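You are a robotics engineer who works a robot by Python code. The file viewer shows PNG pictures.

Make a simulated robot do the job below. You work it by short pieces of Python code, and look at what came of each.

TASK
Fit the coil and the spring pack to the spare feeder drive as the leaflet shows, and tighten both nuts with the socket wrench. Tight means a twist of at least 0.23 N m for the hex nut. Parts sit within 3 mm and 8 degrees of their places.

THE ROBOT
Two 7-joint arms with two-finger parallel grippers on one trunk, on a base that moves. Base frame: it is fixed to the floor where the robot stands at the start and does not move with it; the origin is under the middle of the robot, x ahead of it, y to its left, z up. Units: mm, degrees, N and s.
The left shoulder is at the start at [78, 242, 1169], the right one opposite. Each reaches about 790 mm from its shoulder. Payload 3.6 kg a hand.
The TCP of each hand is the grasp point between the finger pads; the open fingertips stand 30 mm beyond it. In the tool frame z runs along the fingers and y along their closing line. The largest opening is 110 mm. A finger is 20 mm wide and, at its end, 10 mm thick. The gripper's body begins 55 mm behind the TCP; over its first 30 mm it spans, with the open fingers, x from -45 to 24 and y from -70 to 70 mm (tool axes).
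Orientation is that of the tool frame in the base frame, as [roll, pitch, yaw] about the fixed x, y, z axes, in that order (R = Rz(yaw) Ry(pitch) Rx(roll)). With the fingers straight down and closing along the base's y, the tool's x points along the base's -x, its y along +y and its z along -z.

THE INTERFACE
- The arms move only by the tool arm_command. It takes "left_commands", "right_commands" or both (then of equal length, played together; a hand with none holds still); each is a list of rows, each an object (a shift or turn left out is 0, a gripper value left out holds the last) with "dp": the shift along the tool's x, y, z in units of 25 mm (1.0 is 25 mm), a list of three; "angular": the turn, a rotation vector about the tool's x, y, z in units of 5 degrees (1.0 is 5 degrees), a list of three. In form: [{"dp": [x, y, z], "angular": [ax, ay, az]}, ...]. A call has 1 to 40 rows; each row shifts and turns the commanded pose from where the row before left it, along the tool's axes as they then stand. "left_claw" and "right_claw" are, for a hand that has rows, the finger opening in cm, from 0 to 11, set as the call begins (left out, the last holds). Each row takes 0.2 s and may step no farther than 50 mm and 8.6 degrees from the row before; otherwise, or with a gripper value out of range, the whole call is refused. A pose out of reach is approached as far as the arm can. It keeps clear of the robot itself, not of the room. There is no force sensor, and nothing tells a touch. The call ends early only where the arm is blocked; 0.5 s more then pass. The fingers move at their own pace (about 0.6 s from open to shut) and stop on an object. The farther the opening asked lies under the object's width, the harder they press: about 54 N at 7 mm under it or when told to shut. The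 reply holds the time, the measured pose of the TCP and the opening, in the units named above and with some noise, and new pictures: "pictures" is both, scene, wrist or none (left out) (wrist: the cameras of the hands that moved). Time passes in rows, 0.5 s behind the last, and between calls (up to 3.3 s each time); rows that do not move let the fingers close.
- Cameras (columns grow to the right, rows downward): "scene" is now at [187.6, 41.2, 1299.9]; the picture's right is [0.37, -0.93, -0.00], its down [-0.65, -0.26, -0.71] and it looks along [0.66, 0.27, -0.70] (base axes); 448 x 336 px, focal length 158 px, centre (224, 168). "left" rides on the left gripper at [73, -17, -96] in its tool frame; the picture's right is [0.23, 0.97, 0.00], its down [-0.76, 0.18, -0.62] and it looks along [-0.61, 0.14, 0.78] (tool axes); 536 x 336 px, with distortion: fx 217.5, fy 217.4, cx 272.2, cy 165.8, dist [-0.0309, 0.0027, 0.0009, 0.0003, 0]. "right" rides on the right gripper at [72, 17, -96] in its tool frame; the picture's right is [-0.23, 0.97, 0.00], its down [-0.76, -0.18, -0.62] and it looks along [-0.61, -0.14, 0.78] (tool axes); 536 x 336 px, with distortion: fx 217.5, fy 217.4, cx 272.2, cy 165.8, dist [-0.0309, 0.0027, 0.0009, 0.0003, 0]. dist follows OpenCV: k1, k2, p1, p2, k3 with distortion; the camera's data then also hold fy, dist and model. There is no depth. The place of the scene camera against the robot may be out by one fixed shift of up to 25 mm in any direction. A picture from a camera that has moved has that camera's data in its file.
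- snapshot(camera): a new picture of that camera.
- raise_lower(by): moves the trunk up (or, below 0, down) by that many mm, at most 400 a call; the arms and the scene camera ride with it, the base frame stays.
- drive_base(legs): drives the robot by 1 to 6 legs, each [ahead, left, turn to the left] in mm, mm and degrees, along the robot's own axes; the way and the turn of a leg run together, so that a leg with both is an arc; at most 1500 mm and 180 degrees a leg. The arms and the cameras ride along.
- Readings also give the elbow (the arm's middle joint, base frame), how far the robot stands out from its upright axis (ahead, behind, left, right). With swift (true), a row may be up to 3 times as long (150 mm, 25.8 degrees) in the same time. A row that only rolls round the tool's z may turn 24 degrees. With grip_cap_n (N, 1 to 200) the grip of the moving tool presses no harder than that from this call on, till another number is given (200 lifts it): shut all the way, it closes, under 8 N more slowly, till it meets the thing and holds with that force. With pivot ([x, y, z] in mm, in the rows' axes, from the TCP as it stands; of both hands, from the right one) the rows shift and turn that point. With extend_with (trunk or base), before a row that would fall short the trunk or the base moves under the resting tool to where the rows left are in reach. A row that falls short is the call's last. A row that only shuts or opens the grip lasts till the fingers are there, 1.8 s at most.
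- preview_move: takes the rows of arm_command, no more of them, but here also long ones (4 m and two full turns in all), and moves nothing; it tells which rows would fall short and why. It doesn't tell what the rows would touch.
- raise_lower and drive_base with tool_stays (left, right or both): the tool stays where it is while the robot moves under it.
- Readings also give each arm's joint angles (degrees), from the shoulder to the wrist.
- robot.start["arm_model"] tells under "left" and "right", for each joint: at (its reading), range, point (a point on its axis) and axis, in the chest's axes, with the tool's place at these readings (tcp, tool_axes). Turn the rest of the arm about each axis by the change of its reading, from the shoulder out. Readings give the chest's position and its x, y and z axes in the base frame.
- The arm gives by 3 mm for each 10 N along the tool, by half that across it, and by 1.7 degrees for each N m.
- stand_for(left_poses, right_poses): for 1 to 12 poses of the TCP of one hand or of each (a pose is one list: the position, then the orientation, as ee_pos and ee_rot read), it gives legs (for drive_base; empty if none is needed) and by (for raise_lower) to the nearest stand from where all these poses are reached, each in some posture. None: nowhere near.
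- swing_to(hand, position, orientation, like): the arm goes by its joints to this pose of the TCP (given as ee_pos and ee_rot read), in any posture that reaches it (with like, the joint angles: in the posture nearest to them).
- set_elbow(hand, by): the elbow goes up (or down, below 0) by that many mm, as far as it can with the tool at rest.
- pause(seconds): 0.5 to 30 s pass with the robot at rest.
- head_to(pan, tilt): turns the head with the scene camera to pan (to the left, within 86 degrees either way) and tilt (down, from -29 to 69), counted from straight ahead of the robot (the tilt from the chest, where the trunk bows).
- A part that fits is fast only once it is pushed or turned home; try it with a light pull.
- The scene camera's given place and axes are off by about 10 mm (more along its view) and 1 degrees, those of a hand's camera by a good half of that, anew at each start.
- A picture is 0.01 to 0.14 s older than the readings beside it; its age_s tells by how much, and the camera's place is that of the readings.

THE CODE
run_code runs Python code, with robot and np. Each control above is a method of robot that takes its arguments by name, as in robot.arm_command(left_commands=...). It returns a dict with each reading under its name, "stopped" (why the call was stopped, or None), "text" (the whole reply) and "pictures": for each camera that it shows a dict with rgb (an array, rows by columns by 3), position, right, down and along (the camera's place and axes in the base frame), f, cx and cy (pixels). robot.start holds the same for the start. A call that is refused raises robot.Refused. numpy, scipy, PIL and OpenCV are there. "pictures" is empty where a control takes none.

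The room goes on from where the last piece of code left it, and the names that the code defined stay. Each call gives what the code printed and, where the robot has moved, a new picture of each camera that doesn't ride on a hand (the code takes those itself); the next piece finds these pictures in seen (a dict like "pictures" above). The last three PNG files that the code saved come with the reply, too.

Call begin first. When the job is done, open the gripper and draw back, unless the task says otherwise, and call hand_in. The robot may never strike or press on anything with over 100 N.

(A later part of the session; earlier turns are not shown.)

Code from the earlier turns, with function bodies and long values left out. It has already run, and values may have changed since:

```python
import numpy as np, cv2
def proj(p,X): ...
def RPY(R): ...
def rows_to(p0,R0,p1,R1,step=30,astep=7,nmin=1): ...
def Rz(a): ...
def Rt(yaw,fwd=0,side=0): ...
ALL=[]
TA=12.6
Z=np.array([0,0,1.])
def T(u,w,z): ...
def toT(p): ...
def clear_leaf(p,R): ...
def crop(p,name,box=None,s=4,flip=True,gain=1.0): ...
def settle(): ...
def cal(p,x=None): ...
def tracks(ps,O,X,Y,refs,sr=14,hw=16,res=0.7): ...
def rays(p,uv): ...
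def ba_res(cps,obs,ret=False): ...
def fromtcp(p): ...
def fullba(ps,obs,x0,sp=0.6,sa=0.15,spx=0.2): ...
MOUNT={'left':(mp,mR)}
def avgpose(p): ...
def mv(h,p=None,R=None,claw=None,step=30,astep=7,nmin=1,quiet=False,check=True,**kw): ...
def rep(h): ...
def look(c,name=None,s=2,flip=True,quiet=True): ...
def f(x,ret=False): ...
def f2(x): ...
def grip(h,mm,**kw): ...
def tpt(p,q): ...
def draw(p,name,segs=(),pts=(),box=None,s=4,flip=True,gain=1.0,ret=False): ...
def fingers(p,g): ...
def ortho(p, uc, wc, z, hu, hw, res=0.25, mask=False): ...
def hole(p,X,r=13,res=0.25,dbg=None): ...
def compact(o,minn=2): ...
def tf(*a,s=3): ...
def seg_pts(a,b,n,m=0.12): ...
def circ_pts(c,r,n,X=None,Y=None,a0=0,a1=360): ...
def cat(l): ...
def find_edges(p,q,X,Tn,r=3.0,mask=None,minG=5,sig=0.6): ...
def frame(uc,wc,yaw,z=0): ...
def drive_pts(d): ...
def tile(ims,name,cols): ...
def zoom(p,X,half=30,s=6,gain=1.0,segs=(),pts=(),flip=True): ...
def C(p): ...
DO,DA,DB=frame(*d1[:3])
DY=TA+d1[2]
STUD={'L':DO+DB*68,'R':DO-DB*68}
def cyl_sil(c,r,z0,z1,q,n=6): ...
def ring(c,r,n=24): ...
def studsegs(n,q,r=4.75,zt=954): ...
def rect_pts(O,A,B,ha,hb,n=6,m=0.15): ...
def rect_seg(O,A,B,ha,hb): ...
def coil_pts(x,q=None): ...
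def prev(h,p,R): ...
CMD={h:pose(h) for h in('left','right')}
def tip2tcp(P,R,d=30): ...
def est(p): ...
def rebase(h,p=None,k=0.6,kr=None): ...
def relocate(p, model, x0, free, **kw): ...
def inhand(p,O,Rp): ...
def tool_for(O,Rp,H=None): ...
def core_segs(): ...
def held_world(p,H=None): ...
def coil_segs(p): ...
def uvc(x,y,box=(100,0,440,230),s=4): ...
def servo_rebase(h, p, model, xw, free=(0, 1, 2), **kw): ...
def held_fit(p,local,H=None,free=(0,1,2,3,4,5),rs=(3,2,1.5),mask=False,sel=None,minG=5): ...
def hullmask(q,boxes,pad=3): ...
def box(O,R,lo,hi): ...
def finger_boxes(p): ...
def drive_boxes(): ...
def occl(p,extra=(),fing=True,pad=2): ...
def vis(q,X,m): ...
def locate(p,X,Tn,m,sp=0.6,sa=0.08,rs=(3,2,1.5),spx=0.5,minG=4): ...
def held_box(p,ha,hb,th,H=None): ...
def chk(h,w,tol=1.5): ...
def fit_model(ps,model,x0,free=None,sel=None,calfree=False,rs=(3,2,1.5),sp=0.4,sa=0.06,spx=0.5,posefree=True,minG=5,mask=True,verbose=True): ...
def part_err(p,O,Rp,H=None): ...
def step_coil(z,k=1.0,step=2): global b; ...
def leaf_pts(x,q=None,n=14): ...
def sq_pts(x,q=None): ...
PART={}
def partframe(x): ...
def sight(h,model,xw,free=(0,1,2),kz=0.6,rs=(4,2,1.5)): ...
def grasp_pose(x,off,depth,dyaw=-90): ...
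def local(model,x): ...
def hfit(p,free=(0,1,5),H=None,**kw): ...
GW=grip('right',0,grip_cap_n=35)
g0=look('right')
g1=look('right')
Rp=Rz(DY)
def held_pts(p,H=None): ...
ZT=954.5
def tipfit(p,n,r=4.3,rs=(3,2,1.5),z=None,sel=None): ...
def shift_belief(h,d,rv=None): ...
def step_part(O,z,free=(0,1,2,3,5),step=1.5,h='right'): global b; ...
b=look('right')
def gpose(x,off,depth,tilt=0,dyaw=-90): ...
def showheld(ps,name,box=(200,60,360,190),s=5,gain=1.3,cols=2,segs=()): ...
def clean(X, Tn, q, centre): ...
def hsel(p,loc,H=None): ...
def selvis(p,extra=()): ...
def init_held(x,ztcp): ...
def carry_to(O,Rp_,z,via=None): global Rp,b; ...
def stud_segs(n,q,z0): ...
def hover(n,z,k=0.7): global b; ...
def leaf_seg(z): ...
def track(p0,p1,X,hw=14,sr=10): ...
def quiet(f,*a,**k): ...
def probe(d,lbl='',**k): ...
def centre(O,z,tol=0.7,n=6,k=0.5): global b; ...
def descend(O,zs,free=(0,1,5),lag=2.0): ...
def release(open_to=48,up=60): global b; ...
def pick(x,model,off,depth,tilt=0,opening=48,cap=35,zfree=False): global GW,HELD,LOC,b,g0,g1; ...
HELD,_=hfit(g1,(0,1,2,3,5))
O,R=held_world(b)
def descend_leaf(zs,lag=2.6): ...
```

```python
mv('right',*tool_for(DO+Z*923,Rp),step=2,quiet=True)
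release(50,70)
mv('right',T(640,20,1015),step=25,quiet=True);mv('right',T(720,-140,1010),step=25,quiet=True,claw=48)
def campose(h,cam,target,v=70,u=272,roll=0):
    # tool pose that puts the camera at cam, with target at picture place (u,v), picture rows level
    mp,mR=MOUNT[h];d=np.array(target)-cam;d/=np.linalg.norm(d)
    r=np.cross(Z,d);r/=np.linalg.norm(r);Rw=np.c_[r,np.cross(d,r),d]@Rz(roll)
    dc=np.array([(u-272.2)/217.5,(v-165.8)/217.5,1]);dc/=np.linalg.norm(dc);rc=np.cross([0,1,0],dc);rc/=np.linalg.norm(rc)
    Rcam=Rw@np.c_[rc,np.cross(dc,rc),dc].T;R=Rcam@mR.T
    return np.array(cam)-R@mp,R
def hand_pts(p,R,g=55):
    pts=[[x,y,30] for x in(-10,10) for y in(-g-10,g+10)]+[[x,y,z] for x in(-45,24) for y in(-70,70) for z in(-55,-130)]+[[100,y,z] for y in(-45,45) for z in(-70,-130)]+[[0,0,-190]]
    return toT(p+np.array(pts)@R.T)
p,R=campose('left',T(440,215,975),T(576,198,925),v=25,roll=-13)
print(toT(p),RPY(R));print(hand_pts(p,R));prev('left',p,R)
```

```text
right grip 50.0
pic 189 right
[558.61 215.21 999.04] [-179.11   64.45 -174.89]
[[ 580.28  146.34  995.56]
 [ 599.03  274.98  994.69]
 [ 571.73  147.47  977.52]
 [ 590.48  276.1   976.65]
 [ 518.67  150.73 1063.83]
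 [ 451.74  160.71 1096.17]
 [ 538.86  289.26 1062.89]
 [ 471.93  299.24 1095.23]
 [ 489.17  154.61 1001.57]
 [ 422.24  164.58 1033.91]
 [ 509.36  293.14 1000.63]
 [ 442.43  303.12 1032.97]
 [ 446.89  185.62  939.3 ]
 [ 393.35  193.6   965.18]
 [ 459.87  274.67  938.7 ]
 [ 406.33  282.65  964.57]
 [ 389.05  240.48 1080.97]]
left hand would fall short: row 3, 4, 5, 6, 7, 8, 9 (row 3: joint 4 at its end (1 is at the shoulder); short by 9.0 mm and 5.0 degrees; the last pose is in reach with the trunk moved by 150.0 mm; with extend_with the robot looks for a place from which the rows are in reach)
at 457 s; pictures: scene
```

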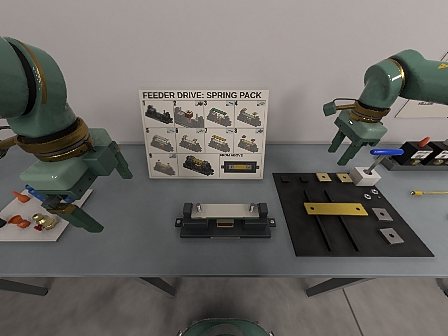

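```python
def virt(h,p,R):
    mp,mR=MOUNT[h];q=dict(ALL[0] if h=='left' else ALL[20]);q['position']=p+R@mp;q['right'],q['down'],q['along']=(R@mR).T;return cal(q)
for yaw,fwd,tp in[(-20,55,(545,385,975)),(-35,55,(530,375,980)),(-50,55,(520,370,985)),(-10,55,(560,380,975)),(-35,45,(530,370,965)),(-35,65,(530,375,990))]:
    R=Rt(TA+yaw,fwd);p=T(*tp);q=virt('left',p,R);hp=hand_pts(p,R,0)
    sl=toT(STUD['L']);dist=np.hypot(hp[:,0]-sl[0],hp[:,1]-sl[1])
    r=robot.preview_move(left_commands=rows_to(*CMD['left'],p,R,60,12))
    print(yaw,fwd,tp,'cam',toT(q['position']),'uv',proj(q,[STUD['L']+Z*945,STUD['R']+Z*945]).ravel(),'mindist',dist.min().round(),'minz',hp[:,2].min().round(),r['text'][:110])
```

```text
-20 55 (545, 385, 975) cam [429.71 406.92 973.63] uv [149.61  95.73  33.45  80.02] mindist 95.0 minz 933.0 left hand would fall short: row 3, 4, 5, 6, 7, 8 (row 3: joint 4 at its end (1 is at the shoulder); short by 6
-35 55 (530, 375, 980) cam [424.31 426.01 978.63] uv [205.74 106.9  126.98 100.6 ] mindist 88.0 minz 938.0 left hand would fall short: row 3, 4, 5, 6, 7 (row 3: joint 4 at its end (1 is at the shoulder); short by 8.0 
-50 55 (520, 370, 985) cam [431.12 446.63 983.63] uv [246.91 112.95 187.14 112.48] mindist 87.0 minz 943.0 left hand would fall short: row 3, 4, 5, 6 (row 3: joint 4 at its end (1 is at the shoulder); short by 10.0 mm
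-10 55 (560, 380, 975) cam [442.66 381.57 973.63] uv [113.46  79.99 -64.58  50.67] mindist 68.0 minz 933.0 left hand would fall short: row 3, 4, 5, 6, 7, 8 (row 3: joint 4 at its end (1 is at the shoulder); short by 6
-35 45 (530, 370, 965) cam [425.56 420.14 983.76] uv [203.96 140.95 123.63 137.07] mindist 85.0 minz 937.0 left hand would fall short: row 3, 4, 5, 6 (row 3: joint 4 at its end (1 is at the shoulder); short by 13.0 mm
-35 65 (530, 375, 990) cam [425.95 424.87 968.54] uv [209.19  75.81 127.96  65.53] mindist 87.0 minz 929.0 left hand would fall short: row 3, 4, 5, 6, 7 (row 3: joint 4 at its end (1 is at the shoulder); short by 11.0
at 457 s; pictures: scene
```

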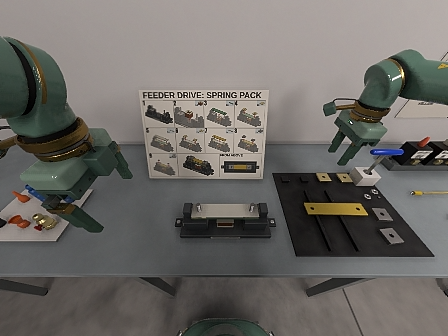

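```python
for yaw,fwd,tp in[(-130,45,(640,290,990)),(-150,40,(620,250,995)),(-180,35,(600,200,1000)),(-120,55,(660,350,980)),(-70,55,(540,385,980)),(-60,50,(530,390,1000))]:
    R=Rt(TA+yaw,fwd);p=T(*tp);q=virt('left',p,R);hp=hand_pts(p,R,0)
    sl=toT(STUD['L']);dist=np.hypot(hp[:,0]-sl[0],hp[:,1]-sl[1])
    r=robot.preview_move(left_commands=rows_to(*CMD['left'],p,R,60,12))
    print(yaw,fwd,tp,'cam',toT(q['position']),'uv',proj(q,[STUD['L']+Z*935,STUD['R']+Z*935]).ravel(),'mindist',dist.min().round(),'minz',hp[:,2].min().round(),r['text'][:110])
```

```text
-130 45 (640, 290, 990) cam [ 699.05  389.67 1008.76] uv [236.82  96.   301.38 142.53] mindist 39.0 minz 962.0 every row is in reach
-150 40 (620, 250, 995) cam [ 707.79  322.43 1023.66] uv [234.    78.27 341.54 139.56] mindist 26.0 minz 966.0 every row is in reach
-180 35 (600, 200, 1000) cam [ 709.32  218.83 1038.33] uv [191.45  64.63 369.38 107.18] mindist 19.0 minz 970.0 left hand would fall short: row 8 (row 8: joint 5 at its end (1 is at the shoulder); short by 7.0 mm and 3.0 d
-120 55 (660, 350, 980) cam [701.61 459.73 978.63] uv [241.41 106.6  283.98 130.07] mindist 87.0 minz 938.0 every row is in reach
-70 55 (540, 385, 980) cam [482.68 487.41 978.63] uv [263.2  113.02 228.63 120.1 ] mindist 94.0 minz 938.0 every row is in reach
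-60 50 (530, 390, 1000) cam [ 455.93  480.62 1008.73] uv [250.5  104.61 205.99 116.72] mindist 102.0 minz 968.0 left hand would fall short: row 4, 5 (row 4: joint 4 at its end (1 is at the shoulder); short by 15.0 mm and 1
at 457 s; pictures: scene
```

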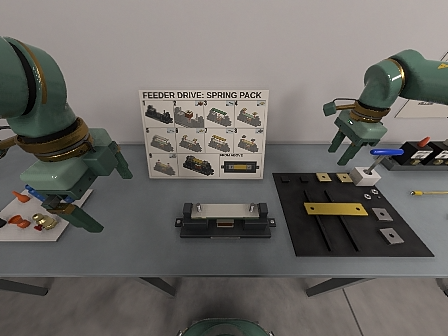

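```python
mv('left',T(640,360,1030),Rt(TA-120,35))
mv('left',T(620,250,1000),Rt(TA-150,40));settle();a=look('left')
print(clear_leaf(*CMD['left']))
def stack_segs(zs): 
    return [np.array([DO+DA*19+DB*87+Z*z,DO+DA*19-DB*87+Z*z]) for z in zs]
tile([draw(a,None,(),(),box=(170,30,400,180),s=6,gain=1.5,ret=True)],'a.png',1)
tile([draw(a,None,stack_segs([911.4,922.4]),(),box=(170,30,400,180),s=6,gain=1.5,ret=True)],'b.png',1)
mv('left',T(640,360,1030),Rt(TA-120,35));mv('left',T(620,450,1040),Rt(TA-100,35))
```

```text
left T [ 639.98  361.09 1029.4 ] err [-0.02  1.09 -0.6 ] ang [-0.38 -0.06 -0.33] grip 110.2 J [101  49 -90  99 153 -95 -44]
left T [ 620.14  249.84 1001.3 ] err [ 0.14 -0.16  1.3 ] ang [-0.28 -0.28  0.02] grip 110.2 J [  97   26  -91   85  162 -107  -57]
pic 190 left
118.61985245750735
left T [ 640.45  360.88 1031.4 ] err [0.45 0.88 1.4 ] ang [-0.08 -0.33  0.23] grip 110.2 J [102  50 -91 100 154 -95 -44]
left T [ 619.06  450.4  1039.2 ] err [-0.94  0.4  -0.8 ] ang [-0.11 -0.06 -0.04] grip 110.2 J [103  70 -89 110 150 -90 -36]
at 463 s; pictures: scene, a.png, b.png
```

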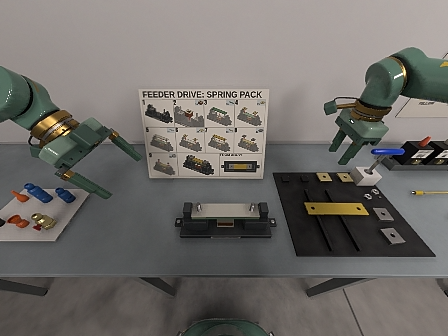

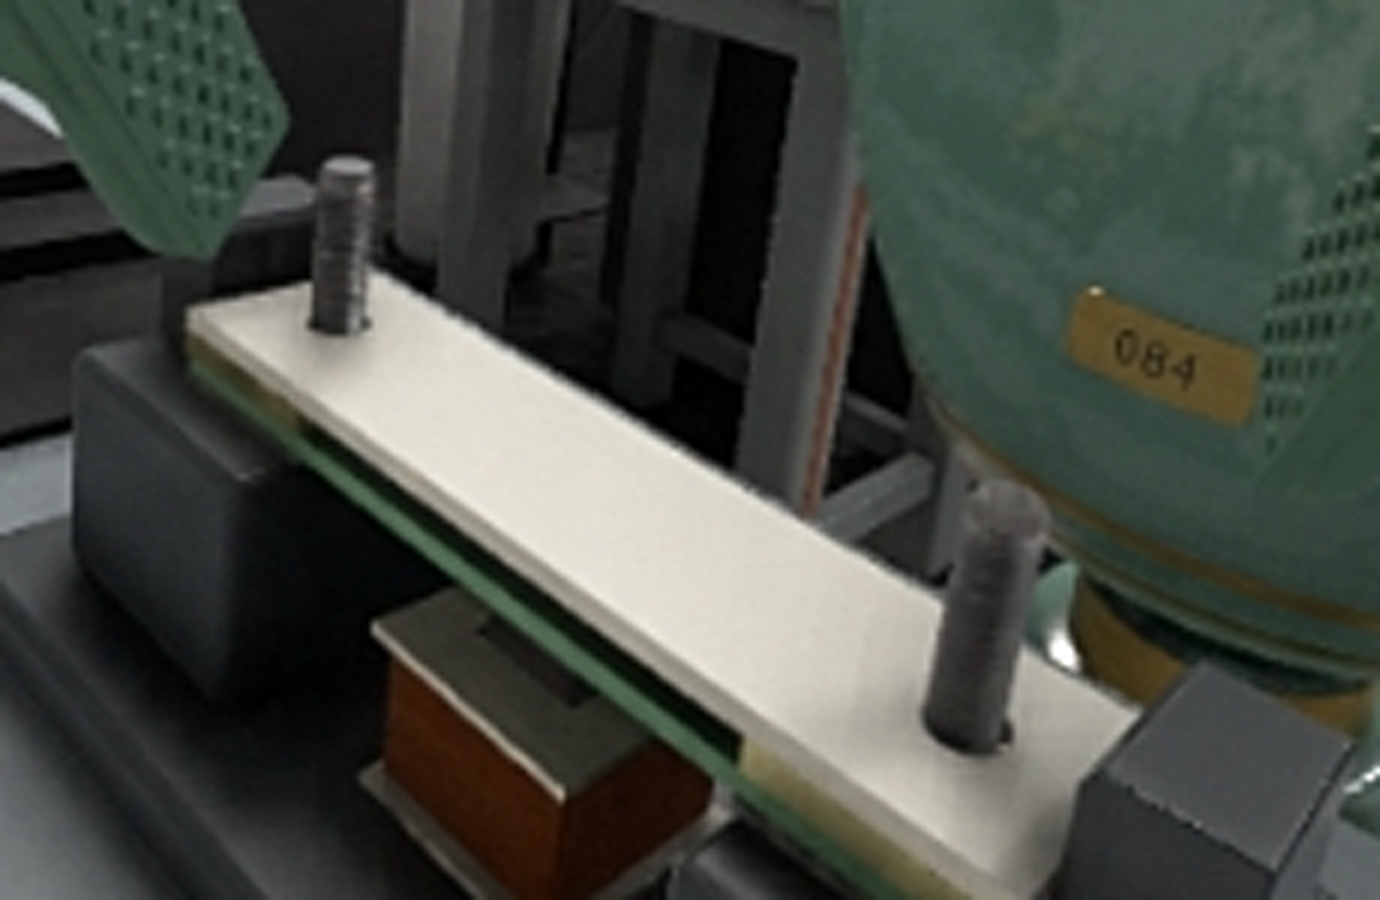

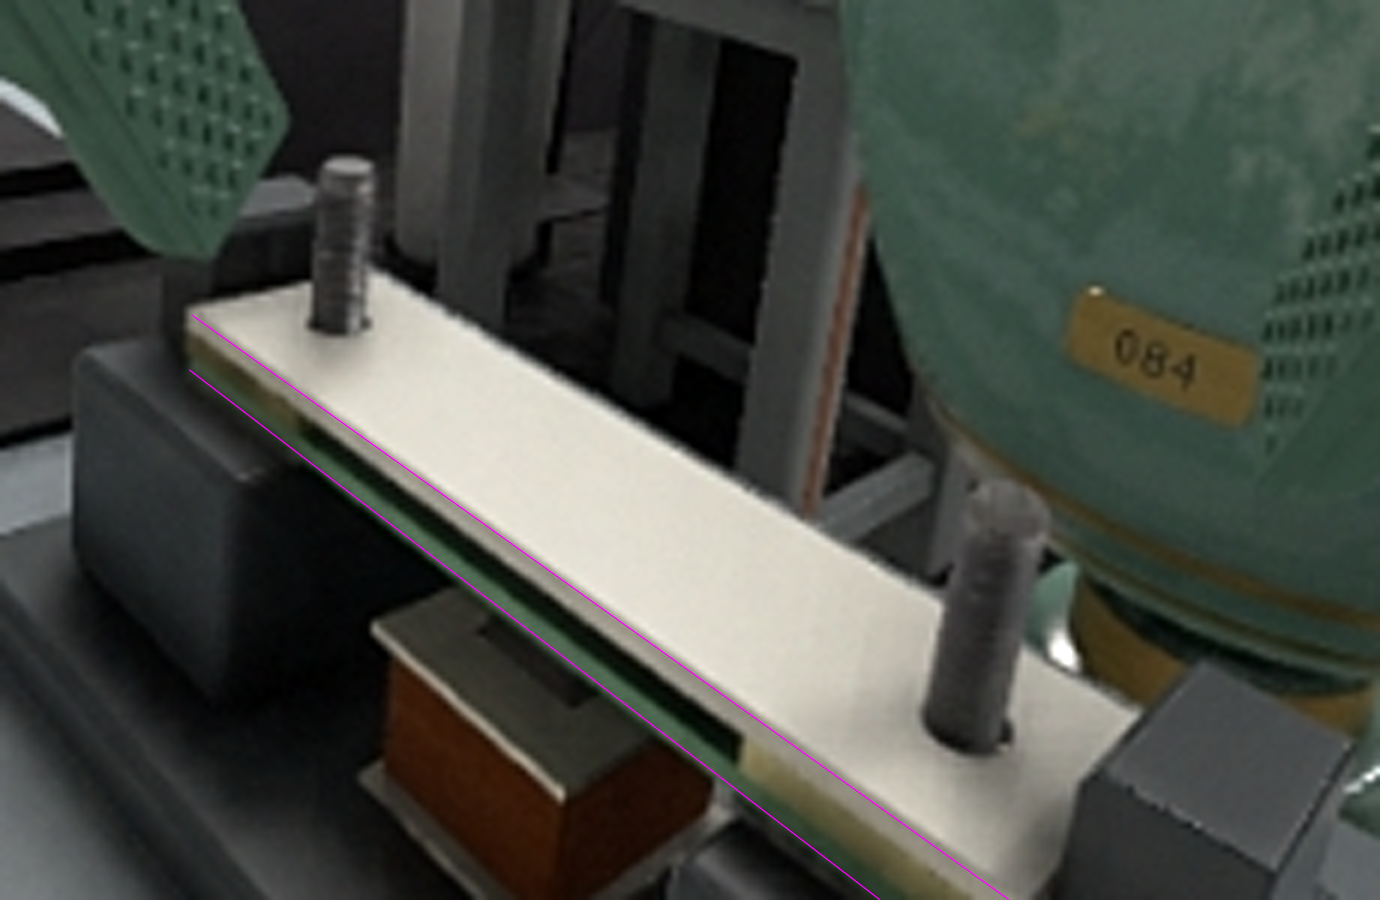

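```python
pick(PART['s3'],sq_pts,0,6)
carry_to(STUD['R'],Rz(DY),980,via=[T(690,-60,1005)])
centre(STUD['R'],960.5)
showheld([g0,g1,b],'a.png',box=(200,30,360,190),s=4,gain=1.1,cols=3,segs=stud_segs('R',C(b),922.8))
```

```text
pic 191 right
fit [ 735.93 -155.35   -0.37  872.35   19.49   19.26    5.06] sd [0.12 0.15 0.79] n 33 med px 0.23
  hand off [ 0.99 -0.08 -1.36] rot [ 0.45 -0.12  0.07] dyaw 0.00
pic 192 right
fit [ 736.1  -155.79   -0.43  872.35   19.49   19.26    5.06] sd [0.12 0.14 0.74] n 33 med px 0.32
  hand off [ 0.35  1.33 -0.45] rot [-0.12 -0.05  0.13] dyaw -0.06
pic 193 right
fit [ 735.88 -156.4    -0.44  872.35   19.49   19.26    5.06] sd [0.11 0.14 0.68] n 33 med px 0.33
  hand off [ 0.18 -0.34 -0.23] rot [-0.13 -0.06  0.13] dyaw -0.07
right grip 37.4
right T [ 736.77 -155.26  896.1 ] err [ 0.6   0.34 -0.25] ang [-0.1   0.1   0.17] grip 37.4 J [ 101   50 -108   81 -112   88  -86]
pic 194 right
fit [ 0.09 -0.97  0.    0.    0.    0.53] sd [0.22 0.14 1.11] n 19 med px 0.25
held [-1.19 -0.37 23.72] [-179.85    0.02   89.61]
pic 195 right
fit [ 0.13  0.02  0.    0.    0.   -0.11] sd [0.22 0.14 1.11] n 19 med px 0.29
pic 196 right
rebase right [-0.6  -0.39  0.19] [-0.02 -0.01 -0.12]
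fit [-0.16  0.01  0.    0.    0.    0.4 ] sd [0.23 0.15 1.1 ] n 19 med px 0.25
part at z 959.4 off [-0.15  0.1  -1.15] ang [-0.04 -0.04 -0.15]
part at z 960.0 off [ 0.67 -0.39 -0.5 ] ang [-0.04 -0.05 -0.15]
part at z 960.6 off [ 0.49 -0.25  0.06] ang [-0.08  0.06  0.4 ]
at 490 s; pictures: scene, a.png
```

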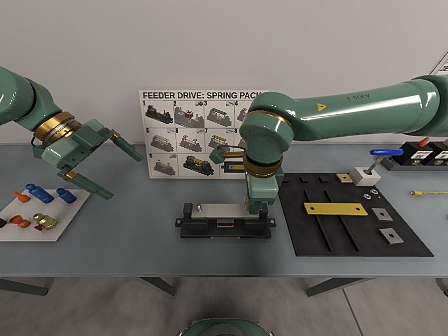

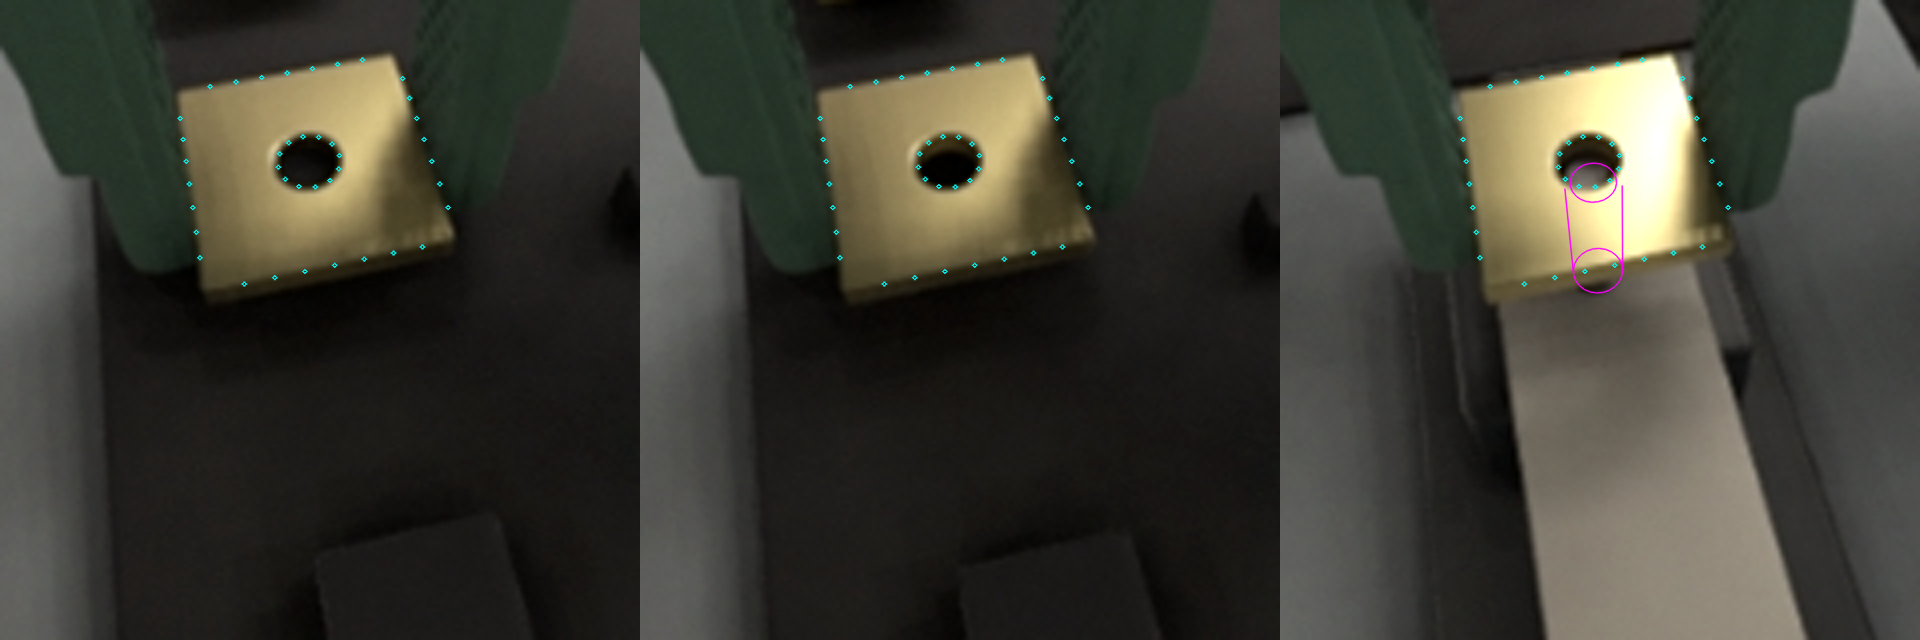

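```python
ok=descend(STUD['R'],[955,951,940,932,929.3],lag=2.8)
b1=b
if ok: release()
tile([draw(p,None,(),(),box=(180,0,380,200),s=4,gain=1.1,ret=True) for p in(b1,b)],'a.png',2)
mv('right',T(600,100,1010),Rt(TA-90,20));settle()
a=look('left');crop(a,'b.png',None,3,gain=1.3)
sc=look('scene');crop(sc,'c.png',(200,70,340,220),7,flip=False,gain=1.3)
```

```text
pic 200 right
fit [-0.21  0.04  0.    0.    0.    0.31] sd [0.23 0.15 1.1 ] n 19 med px 0.27
part at z 955.9 off [-0.55 -0.28  0.85] ang [-0.12  0.01  0.42]
pic 201 right
fit [-0.28  0.15  0.    0.    0.    0.36] sd [0.23 0.16 1.11] n 16 med px 0.14
part at z 952.3 off [-0.14 -0.19  1.3 ] ang [-0.08  0.04  0.43]
pic 202 right
fit [-0.47  0.03  0.    0.    0.    0.01] sd [0.22 0.15 1.12] n 14 med px 0.14
part at z 940.9 off [-0.97 -0.52  0.85] ang [-0.07  0.06  0.37]
pic 203 right
fit [-0.51  0.03  0.    0.    0.   -0.07] sd [0.22 0.18 1.15] n 12 med px 0.18
part at z 932.3 off [ 0.16 -0.07  0.26] ang [-0.16  0.06  0.37]
pic 204 right
fit [-0.49  0.01  0.    0.    0.    0.08] sd [0.23 0.18 1.14] n 13 med px 0.13
part at z 930.2 off [-0.52 -0.09  0.93] ang [-0.19 -0.03  0.32]
right grip 47.5
pic 205 right
right T [ 600.9   100.54 1009.9 ] err [ 0.9   0.54 -0.1 ] ang [ 0.   -0.19  0.17] grip 47.5 J [ 119   17 -108  108 -115  114  -42]
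pic 206 left
pic 207 scene
at 505 s; pictures: scene, a.png, b.png, c.png
```

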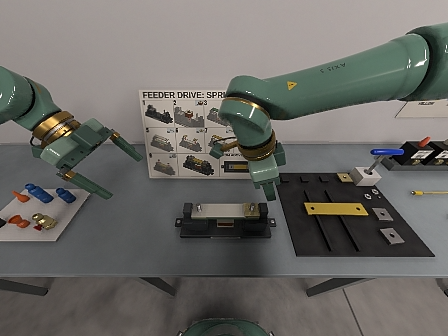

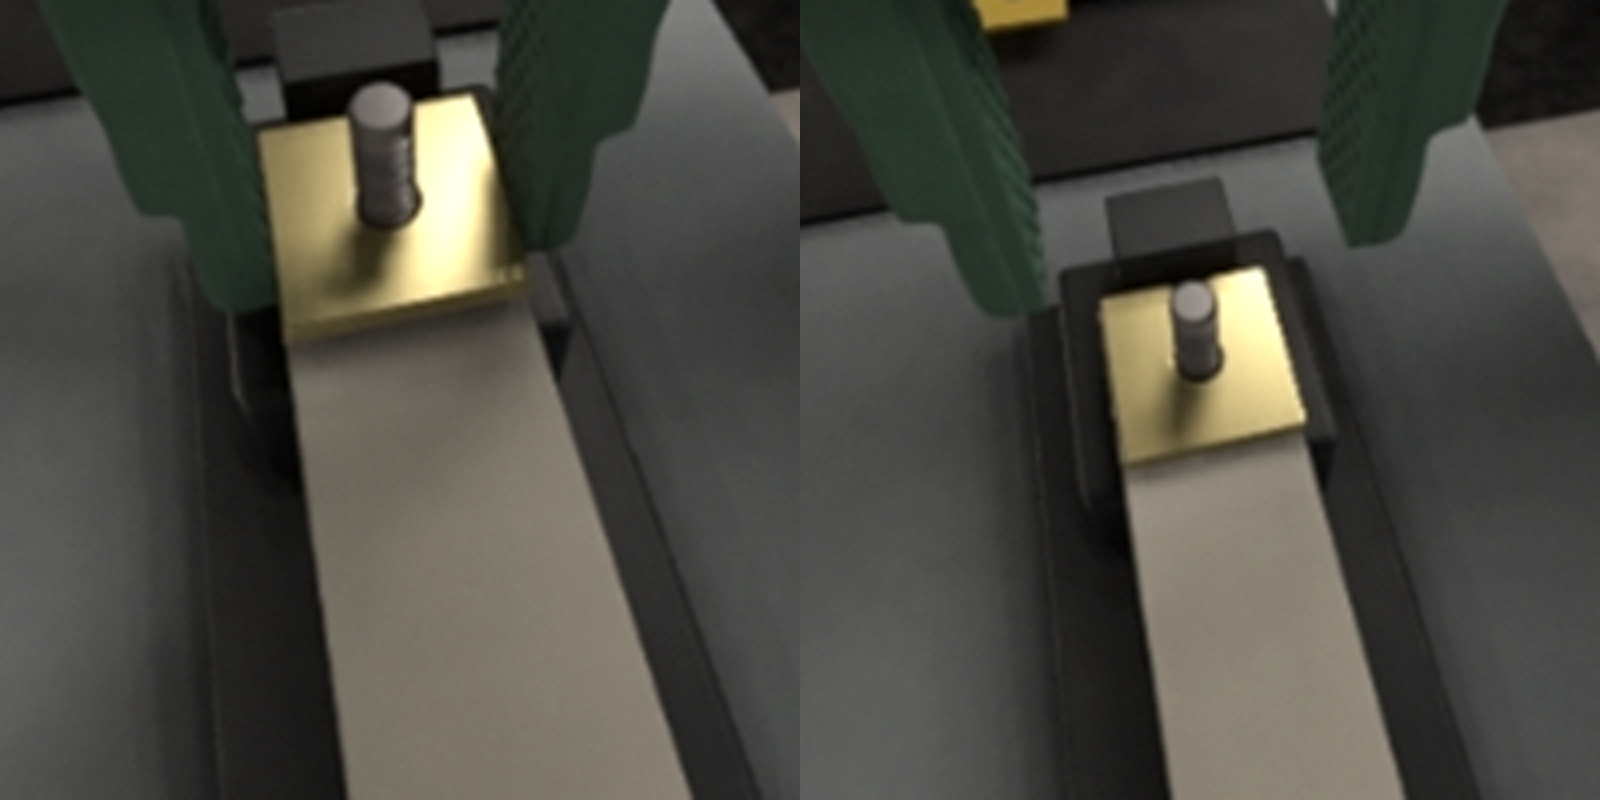

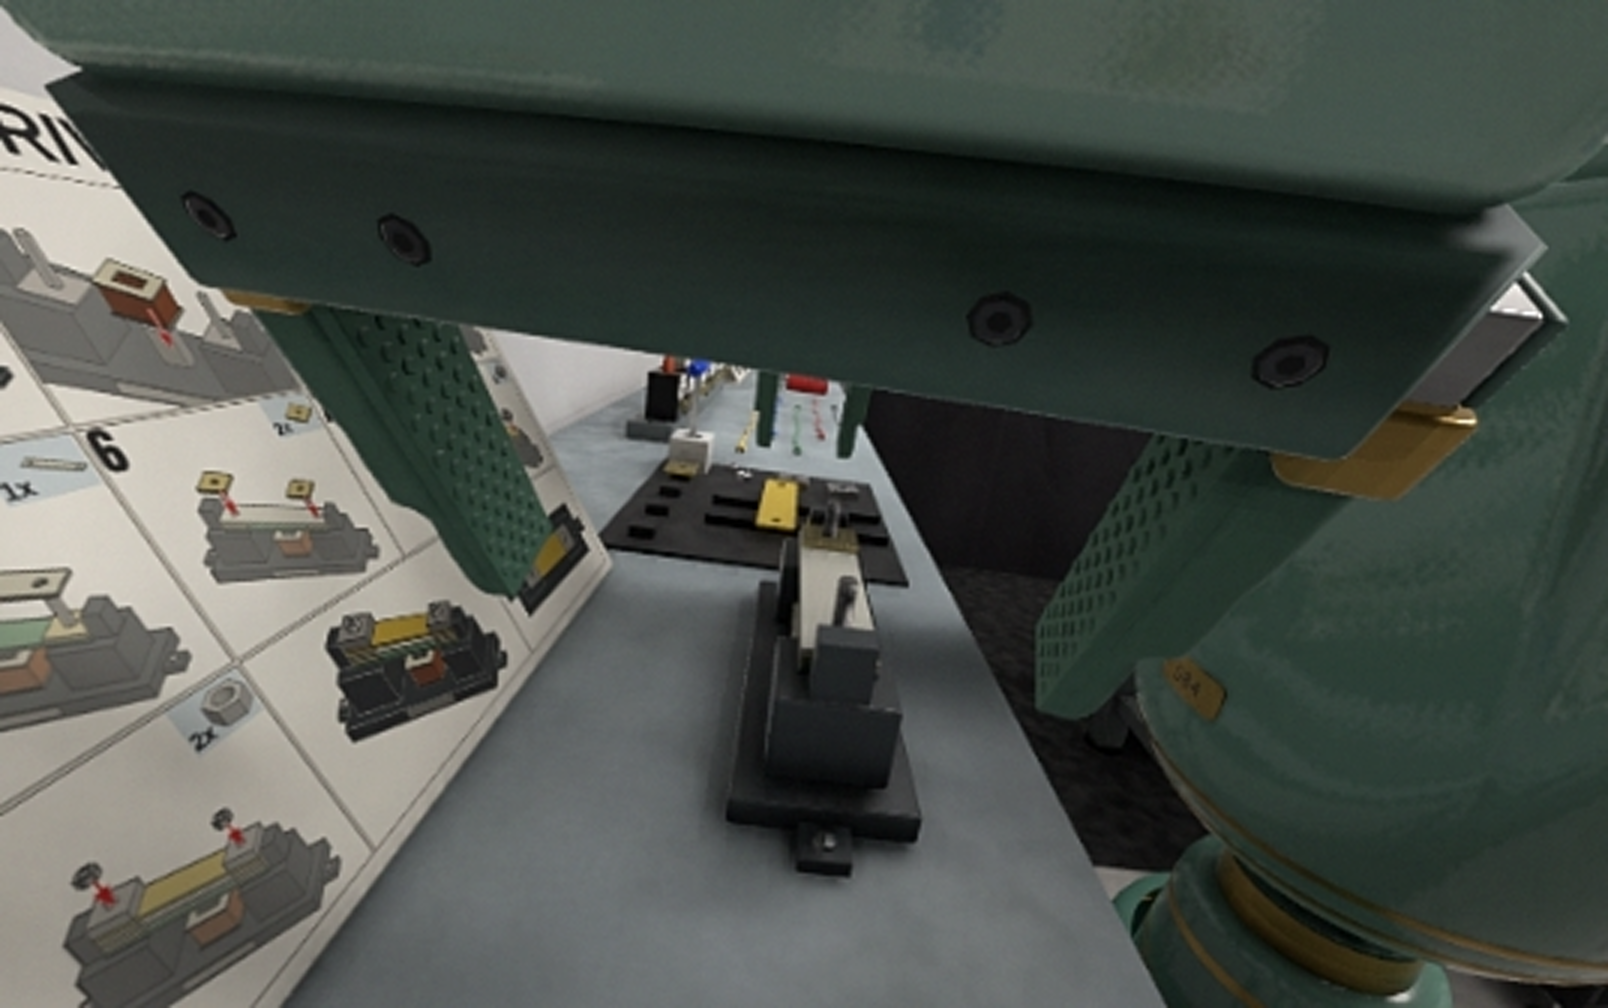

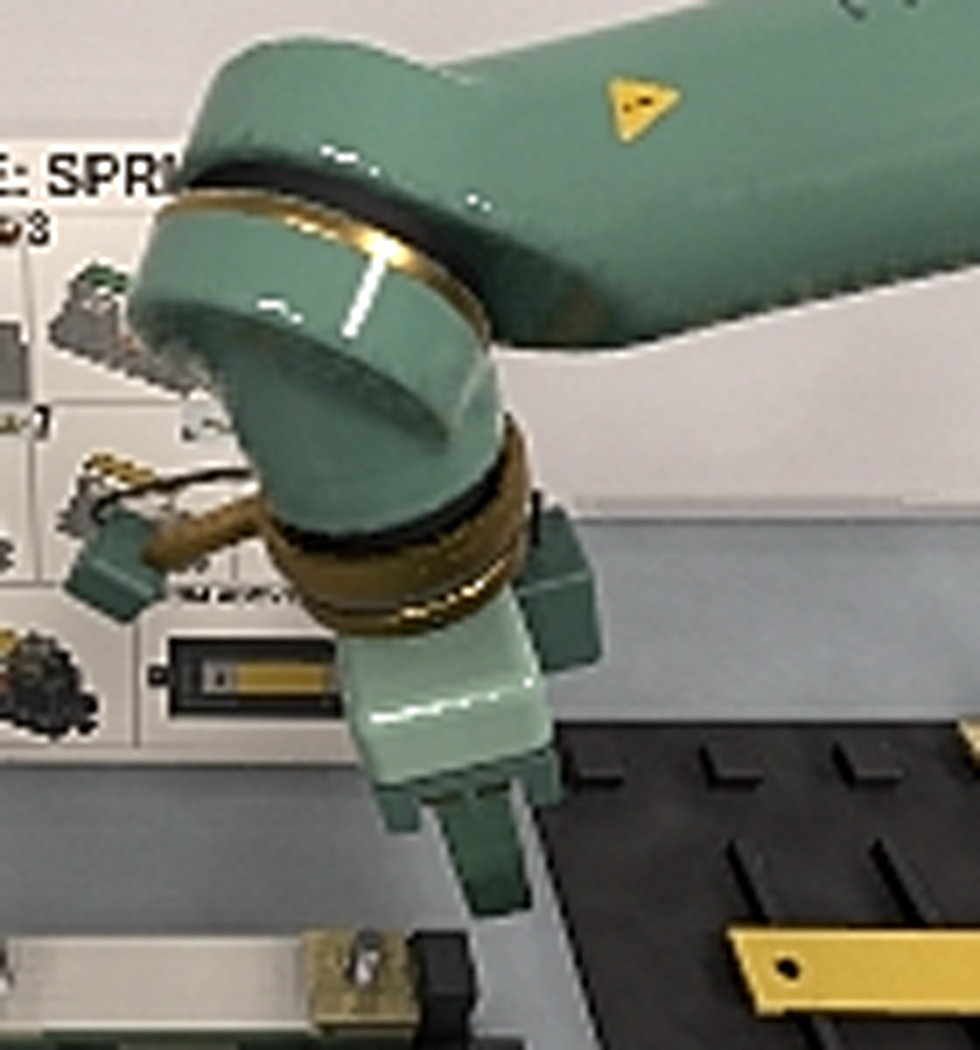

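```python
mv('right',T(700,-120,1000),Rt(TA-90,24),step=25)
p,R=gpose(PART['s4'],2,5.5,24);print(hand_pts(p,R,24))
pick(PART['s4'],sq_pts,2,5.5,tilt=24)
showheld([b,g0,g1],'a.png',box=(200,30,360,190),s=4,gain=1.1,cols=3)
```

```text
right T [ 700.59 -120.02 1002.  ] err [ 0.59 -0.02  2.  ] ang [ 0.1  -0.09  0.14] grip 47.5 J [ 125   40 -126   97 -121  106  -73]
[[ 699.36 -235.32  870.96]
 [ 767.36 -235.62  870.96]
 [ 699.44 -217.05  862.82]
 [ 767.44 -217.35  862.82]
 [ 663.37 -232.56  962.84]
 [ 663.51 -202.06 1031.36]
 [ 803.37 -233.18  962.84]
 [ 803.51 -202.67 1031.36]
 [ 663.65 -169.53  934.78]
 [ 663.78 -139.02 1003.29]
 [ 803.65 -170.14  934.78]
 [ 803.78 -139.64 1003.29]
 [ 688.98  -94.11  917.57]
 [ 689.09  -69.7   972.38]
 [ 778.98  -94.5   917.57]
 [ 779.09  -70.1   972.38]
 [ 733.79 -136.85 1067.87]]
pic 208 right
fit [ 733.37 -228.13   -0.35  872.39   19.48   19.33    4.92] sd [0.12 0.2  0.83] n 33 med px 0.13
  hand off [ 1.8   0.81 -0.16] rot [ 0.03 -0.13  0.31] dyaw -0.10
pic 209 right
fit [ 733.57 -230.58   -0.72  872.39   19.48   19.33    4.92] sd [0.1  0.2  0.67] n 33 med px 0.18
  hand off [-0.48  0.47  0.07] rot [ 0.04 -0.06  0.31] dyaw -0.47
pic 210 right
fit [ 733.34 -228.23   -0.08  872.39   19.48   19.33    4.92] sd [0.11 0.19 0.74] n 31 med px 0.14
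  hand off [ 0.49  0.02 -0.1 ] rot [ 0.13 -0.04 -0.2 ] dyaw 0.17
right grip 37.3
right T [ 733.79 -213.1   894.3 ] err [0.33 1.03 0.01] ang [ 0.1  -0.09 -0.11] grip 37.3 J [ 110   44 -128   81 -124   90  -78]
pic 211 right
fit [-0.02  0.77  0.    0.    0.    0.05] sd [0.21 0.19 1.88] n 19 med px 0.08
held [-3.55 -0.26 25.47] [-156.06    0.01   89.8 ]
pic 212 right
fit [ 0.05  0.05  0.    0.    0.   -0.01] sd [0.21 0.2  1.89] n 19 med px 0.08
at 518 s; pictures: scene, a.png
```

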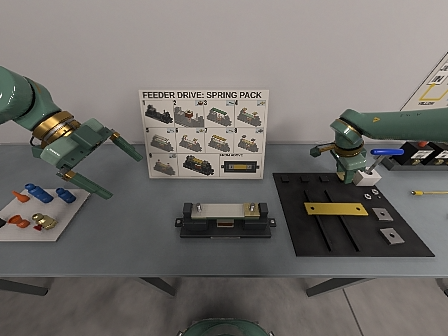

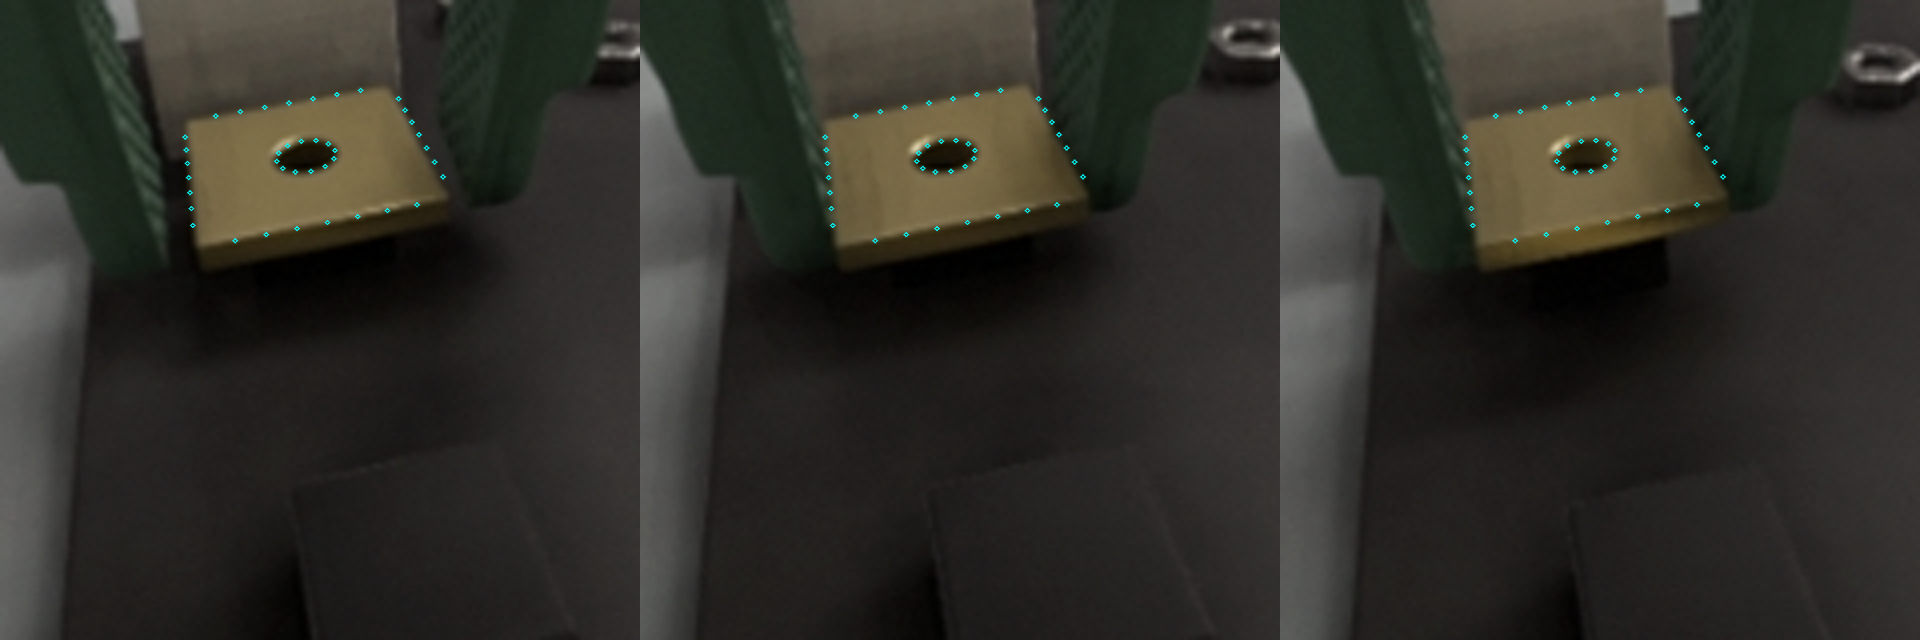

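```python
c,R=CMD['right'];mv('right',c+T(0,10,8),step=3,quiet=True)
O3,R3=partframe(PART['s3']);Rp=R3
mv('right',*tool_for(O3+Z*14,R3),step=6);chk('right',GW);settle();rebase('right')
mv('right',*tool_for(O3+Z*0.3,R3),step=2);settle();b=look('right');part_err(b,O3,R3)
grip('right',50)
c,R=CMD['right'];mv('right',c-R[:,2]*40,step=6,quiet=True)
p,R=gpose(PART['s3'],0,6);mv('right',p+Z*45,R,step=10);settle();b=look('right')
x=relocate(b,sq_pts,PART['s3'],[0,1,2],sel=selvis(b)(sq_pts),rs=(5,3,2,1.5))
draw(b,'a.png',(),sq_pts(x)[0],box=(160,0,400,240),s=4,gain=1.2)
```

```text
right T [ 736.72 -141.31  909.5 ] err [0.18 0.72 1.31] ang [0.04 0.16 0.11] grip 37.3 J [ 111   37 -126   84 -123   95  -72]
pic 213 right
rebase right [0.55 0.13 1.44] [0.   0.03 0.13]
right T [ 736.87 -141.55  895.3 ] err [0.33 0.48 0.81] ang [0.04 0.16 0.11] grip 37.3 J [ 109   36 -126   83 -123   94  -71]
pic 214 right
part at z 873.8 off [0.22 0.04 1.47] ang [0.05 0.16 0.12]
right grip 50.6
right T [ 738.68 -156.82  941.2 ] err [ 2.51 -1.21 -0.15] ang [-0.   -0.1  -0.03] grip 50.6 J [ 111   50 -115   82 -106   89  -87]
pic 215 right
fit [ 737.7  -155.78   -0.73  872.35   19.49   19.26    5.06] sd [0.12 0.14 0.77] n 33 med px 0.28
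at 531 s; pictures: scene, a.png
```

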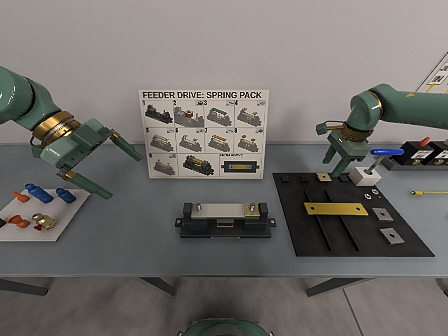

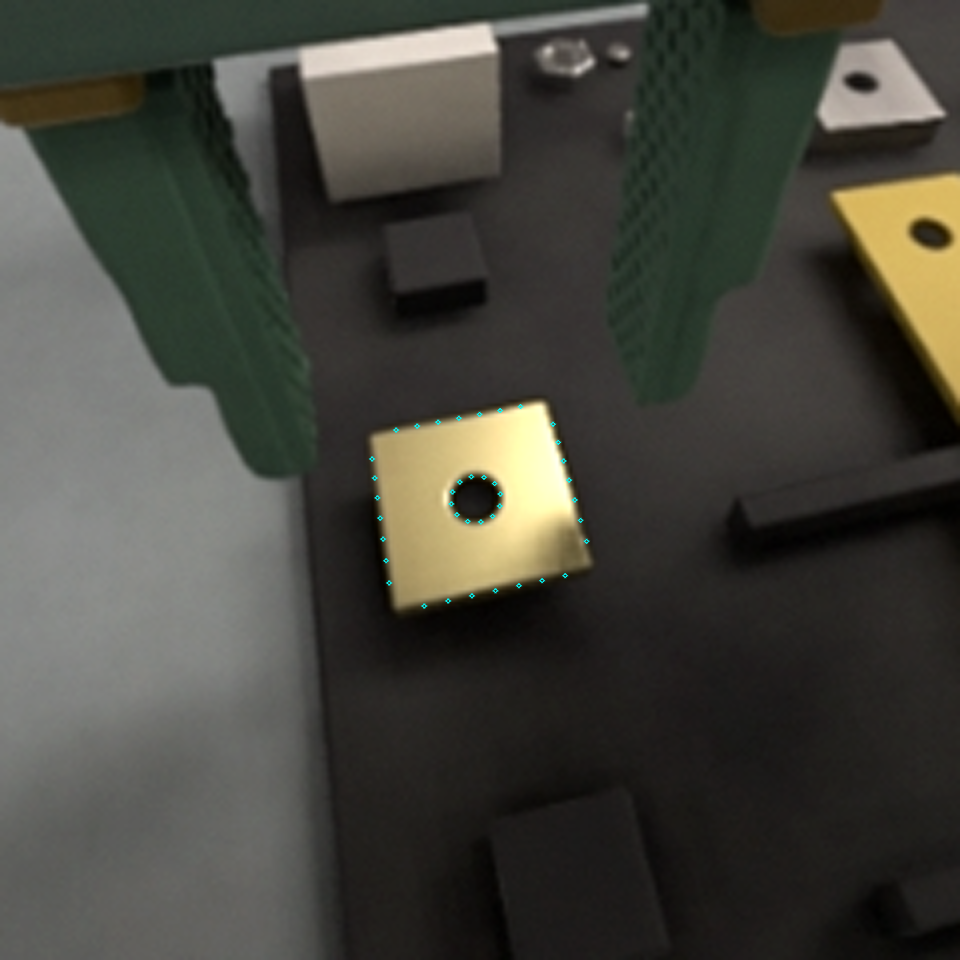

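```python
x[0]=737.0
mv('left',T(620,480,1040),quiet=True)
pick(x,sq_pts,0,6)
carry_to(STUD['L'],Rz(DY),980,via=[T(700,-80,1000),T(640,60,1010)])
centre(STUD['L'],960.5)
showheld([g0,g1,b],'a.png',box=(200,30,360,190),s=4,gain=1.1,cols=3,segs=stud_segs('L',C(b),922.8))
```

```text
pic 216 right
fit [ 736.95 -155.46   -0.25  872.35   19.49   19.26    5.06] sd [0.12 0.15 0.8 ] n 33 med px 0.19
  hand off [ 0.95 -1.56  0.32] rot [-0.08  0.18  0.15] dyaw 0.48
pic 217 right
fit [ 737.3  -156.     -0.35  872.35   19.49   19.26    5.06] sd [0.12 0.14 0.73] n 33 med px 0.32
  hand off [-0.58  0.42  0.23] rot [-0.1   0.22  0.14] dyaw 0.38
pic 218 right
fit [ 736.82 -156.05   -0.24  872.35   19.49   19.26    5.06] sd [0.11 0.14 0.66] n 28 med px 0.2
  hand off [ 0.81  0.01 -0.19] rot [-0.11  0.2   0.14] dyaw 0.49
right grip 37.6
right T [ 736.49 -155.61  897.9 ] err [-0.51  0.17  1.55] ang [-0.   -0.2  -0.37] grip 37.6 J [ 105   49 -115   80 -107   84  -84]
pic 219 right
fit [-0.32 -0.47  0.    0.    0.    0.66] sd [0.22 0.14 1.09] n 19 med px 0.3
held [-0.21 -0.17 24.71] [-180.     -0.18   88.99]
pic 220 right
fit [-0.07 -0.01  0.    0.    0.    0.16] sd [0.19 0.14 0.9 ] n 20 med px 0.24
pic 221 right
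rebase right [1.25 1.75 1.06] [ 0.18 -0.12 -0.13]
fit [-0.03  0.28  0.    0.    0.    1.32] sd [0.26 0.15 0.98] n 20 med px 0.39
part at z 960.5 off [-0.11 -0.12  0.03] ang [ 0.18 -0.2  -0.19]
part at z 960.6 off [-0.1  -0.12  0.08] ang [ 0.18 -0.2  -0.19]
at 560 s; pictures: scene, a.png
```

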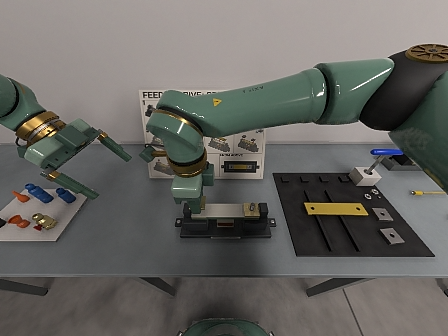

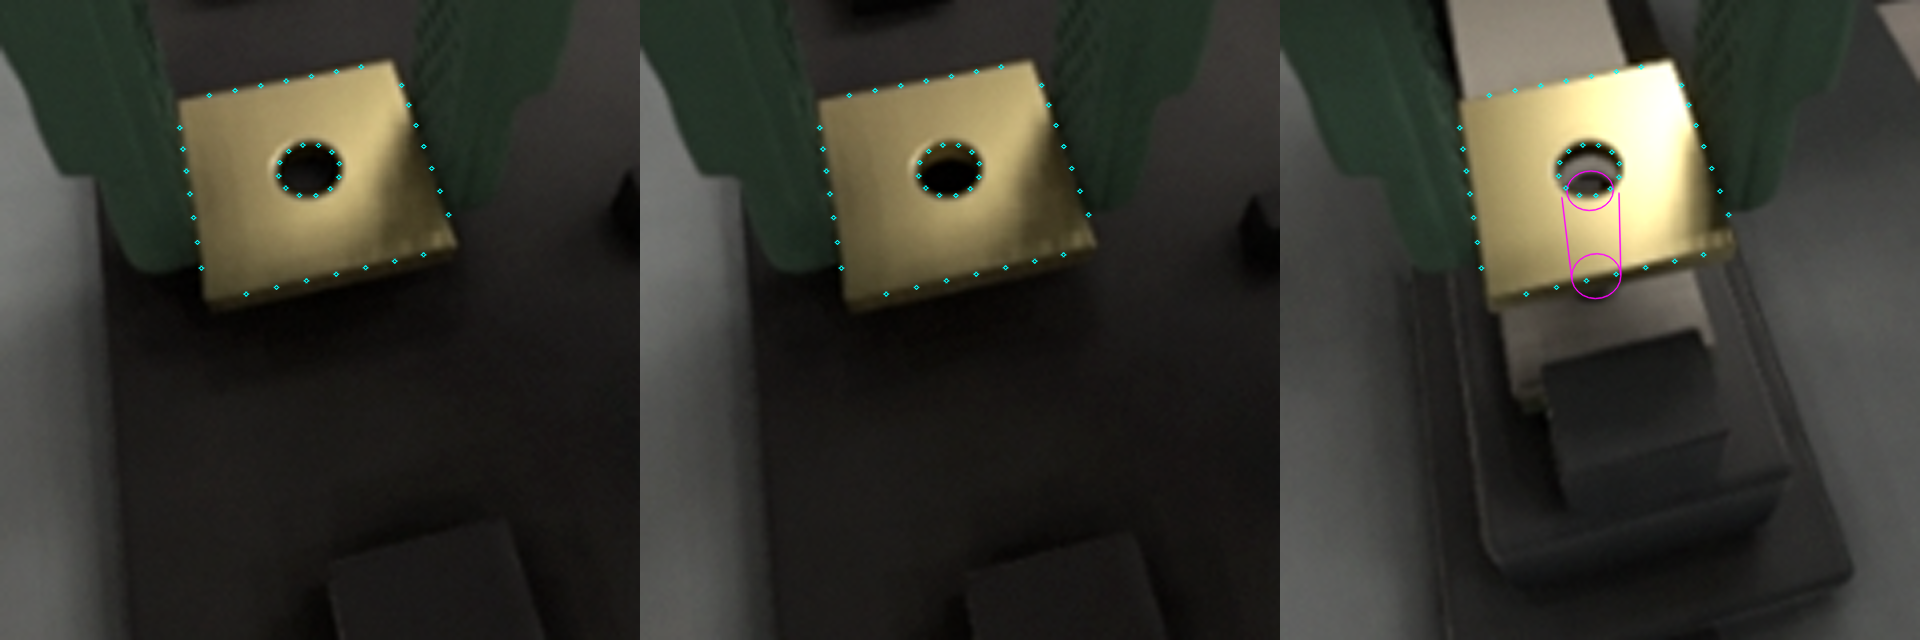

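```python
ok=descend(STUD['L'],[955,951,940,932,928.5],lag=2.8)
b1=b
if ok:
    release();b0=b
    mv('right',T(600,100,1015),step=25,quiet=True);mv('right',T(610,-90,1000),step=25,quiet=True)
    pick(PART['y'],leaf_pts,10.5,6,zfree=True)
    HELD,_=hfit(g1,(0,1,2,3,5));print(HELD[0],RPY(HELD[1]))
    tile([draw(b0,None,(),(),box=(160,0,400,240),s=3,gain=1.1,ret=True),draw(g1,None,(),held_pts(g1),box=(160,0,400,240),s=3,gain=1.1,ret=True)],'a.png',2)
else: draw(b,'a.png',(),(),box=(160,0,400,240),s=4)
```

```text
pic 224 right
fit [0.18 0.35 0.   0.   0.   1.93] sd [0.2  0.14 0.92] n 18 med px 0.14
part at z 955.2 off [-0.9  -0.48  0.2 ] ang [ 0.18 -0.12 -0.21]
pic 225 right
fit [0.08 0.37 0.   0.   0.   1.75] sd [0.2  0.14 0.93] n 17 med px 0.13
part at z 951.4 off [-0.96 -0.3   0.44] ang [ 0.09 -0.16 -0.16]
pic 226 right
fit [0.   0.33 0.   0.   0.   1.02] sd [0.23 0.14 0.94] n 17 med px 0.14
part at z 939.8 off [ 0.23 -0.77 -0.24] ang [ 0.2  -0.23 -0.11]
pic 227 right
fit [-0.02  0.3   0.    0.    0.    0.82] sd [0.24 0.16 0.97] n 15 med px 0.16
part at z 932.5 off [ 0.17 -0.18  0.46] ang [ 0.15 -0.25 -0.18]
pic 228 right
fit [-0.04  0.36  0.    0.    0.    0.78] sd [0.22 0.16 0.99] n 15 med px 0.21
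part at z 929.6 off [0.09 0.1  1.1 ] ang [ 0.1  -0.34 -0.1 ]
right grip 47.3
pic 229 right
pic 230 right
fit [ 609.89 -133.84   -1.25  871.     19.37   87.56   68.25    5.05] sd [0.08 0.12 0.08] n 61 med px 0.14
  hand off [-1.43  0.42 -0.39] rot [ 0.01 -0.01 -0.32] dyaw -0.04
pic 231 right
fit [ 610.33 -136.04   -1.16  871.     19.37   87.56   68.25    5.05] sd [0.07 0.23 0.07] n 55 med px 0.15
  hand off [0.43 0.49 0.8 ] rot [0.05 0.04 0.28] dyaw 0.05
pic 232 right
fit [ 610.05 -133.84   -1.17  871.     19.37   87.56   68.25    5.05] sd [0.07 0.11 0.07] n 50 med px 0.24
  hand off [ 0.06 -1.9  -0.76] rot [-0.    0.06  0.26] dyaw 0.04
right grip 36.8
right T [ 609.78 -122.88  895.4 ] err [-0.07  0.25  0.4 ] ang [ 0.1   0.1  -0.29] grip 36.8 J [ 108   65 -117  115 -119   84  -63]
pic 233 right
fit [-0.29 -0.59  0.    0.    0.    0.1 ] sd [0.07 0.09 0.07] n 47 med px 0.24
fit [0.05 0.05 0.49 0.   0.   0.  ] sd [0.08 0.09 0.2  0.07] n 47 med px 0.2
held [-10.5    0.02  23.47] [179.86   0.11  89.67]
pic 234 right
fit [ 0.03  0.04  0.    0.    0.   -0.06] sd [0.08 0.08 0.07] n 46 med px 0.19
fit [-0.05  0.1  -0.57 -0.62  0.    0.01] sd [0.08 0.09 0.28 0.22 0.07] n 47 med px 0.16
[-10.39  -0.03  24.04] [179.24   0.11  89.65]
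at 587 s; pictures: scene, a.png
```

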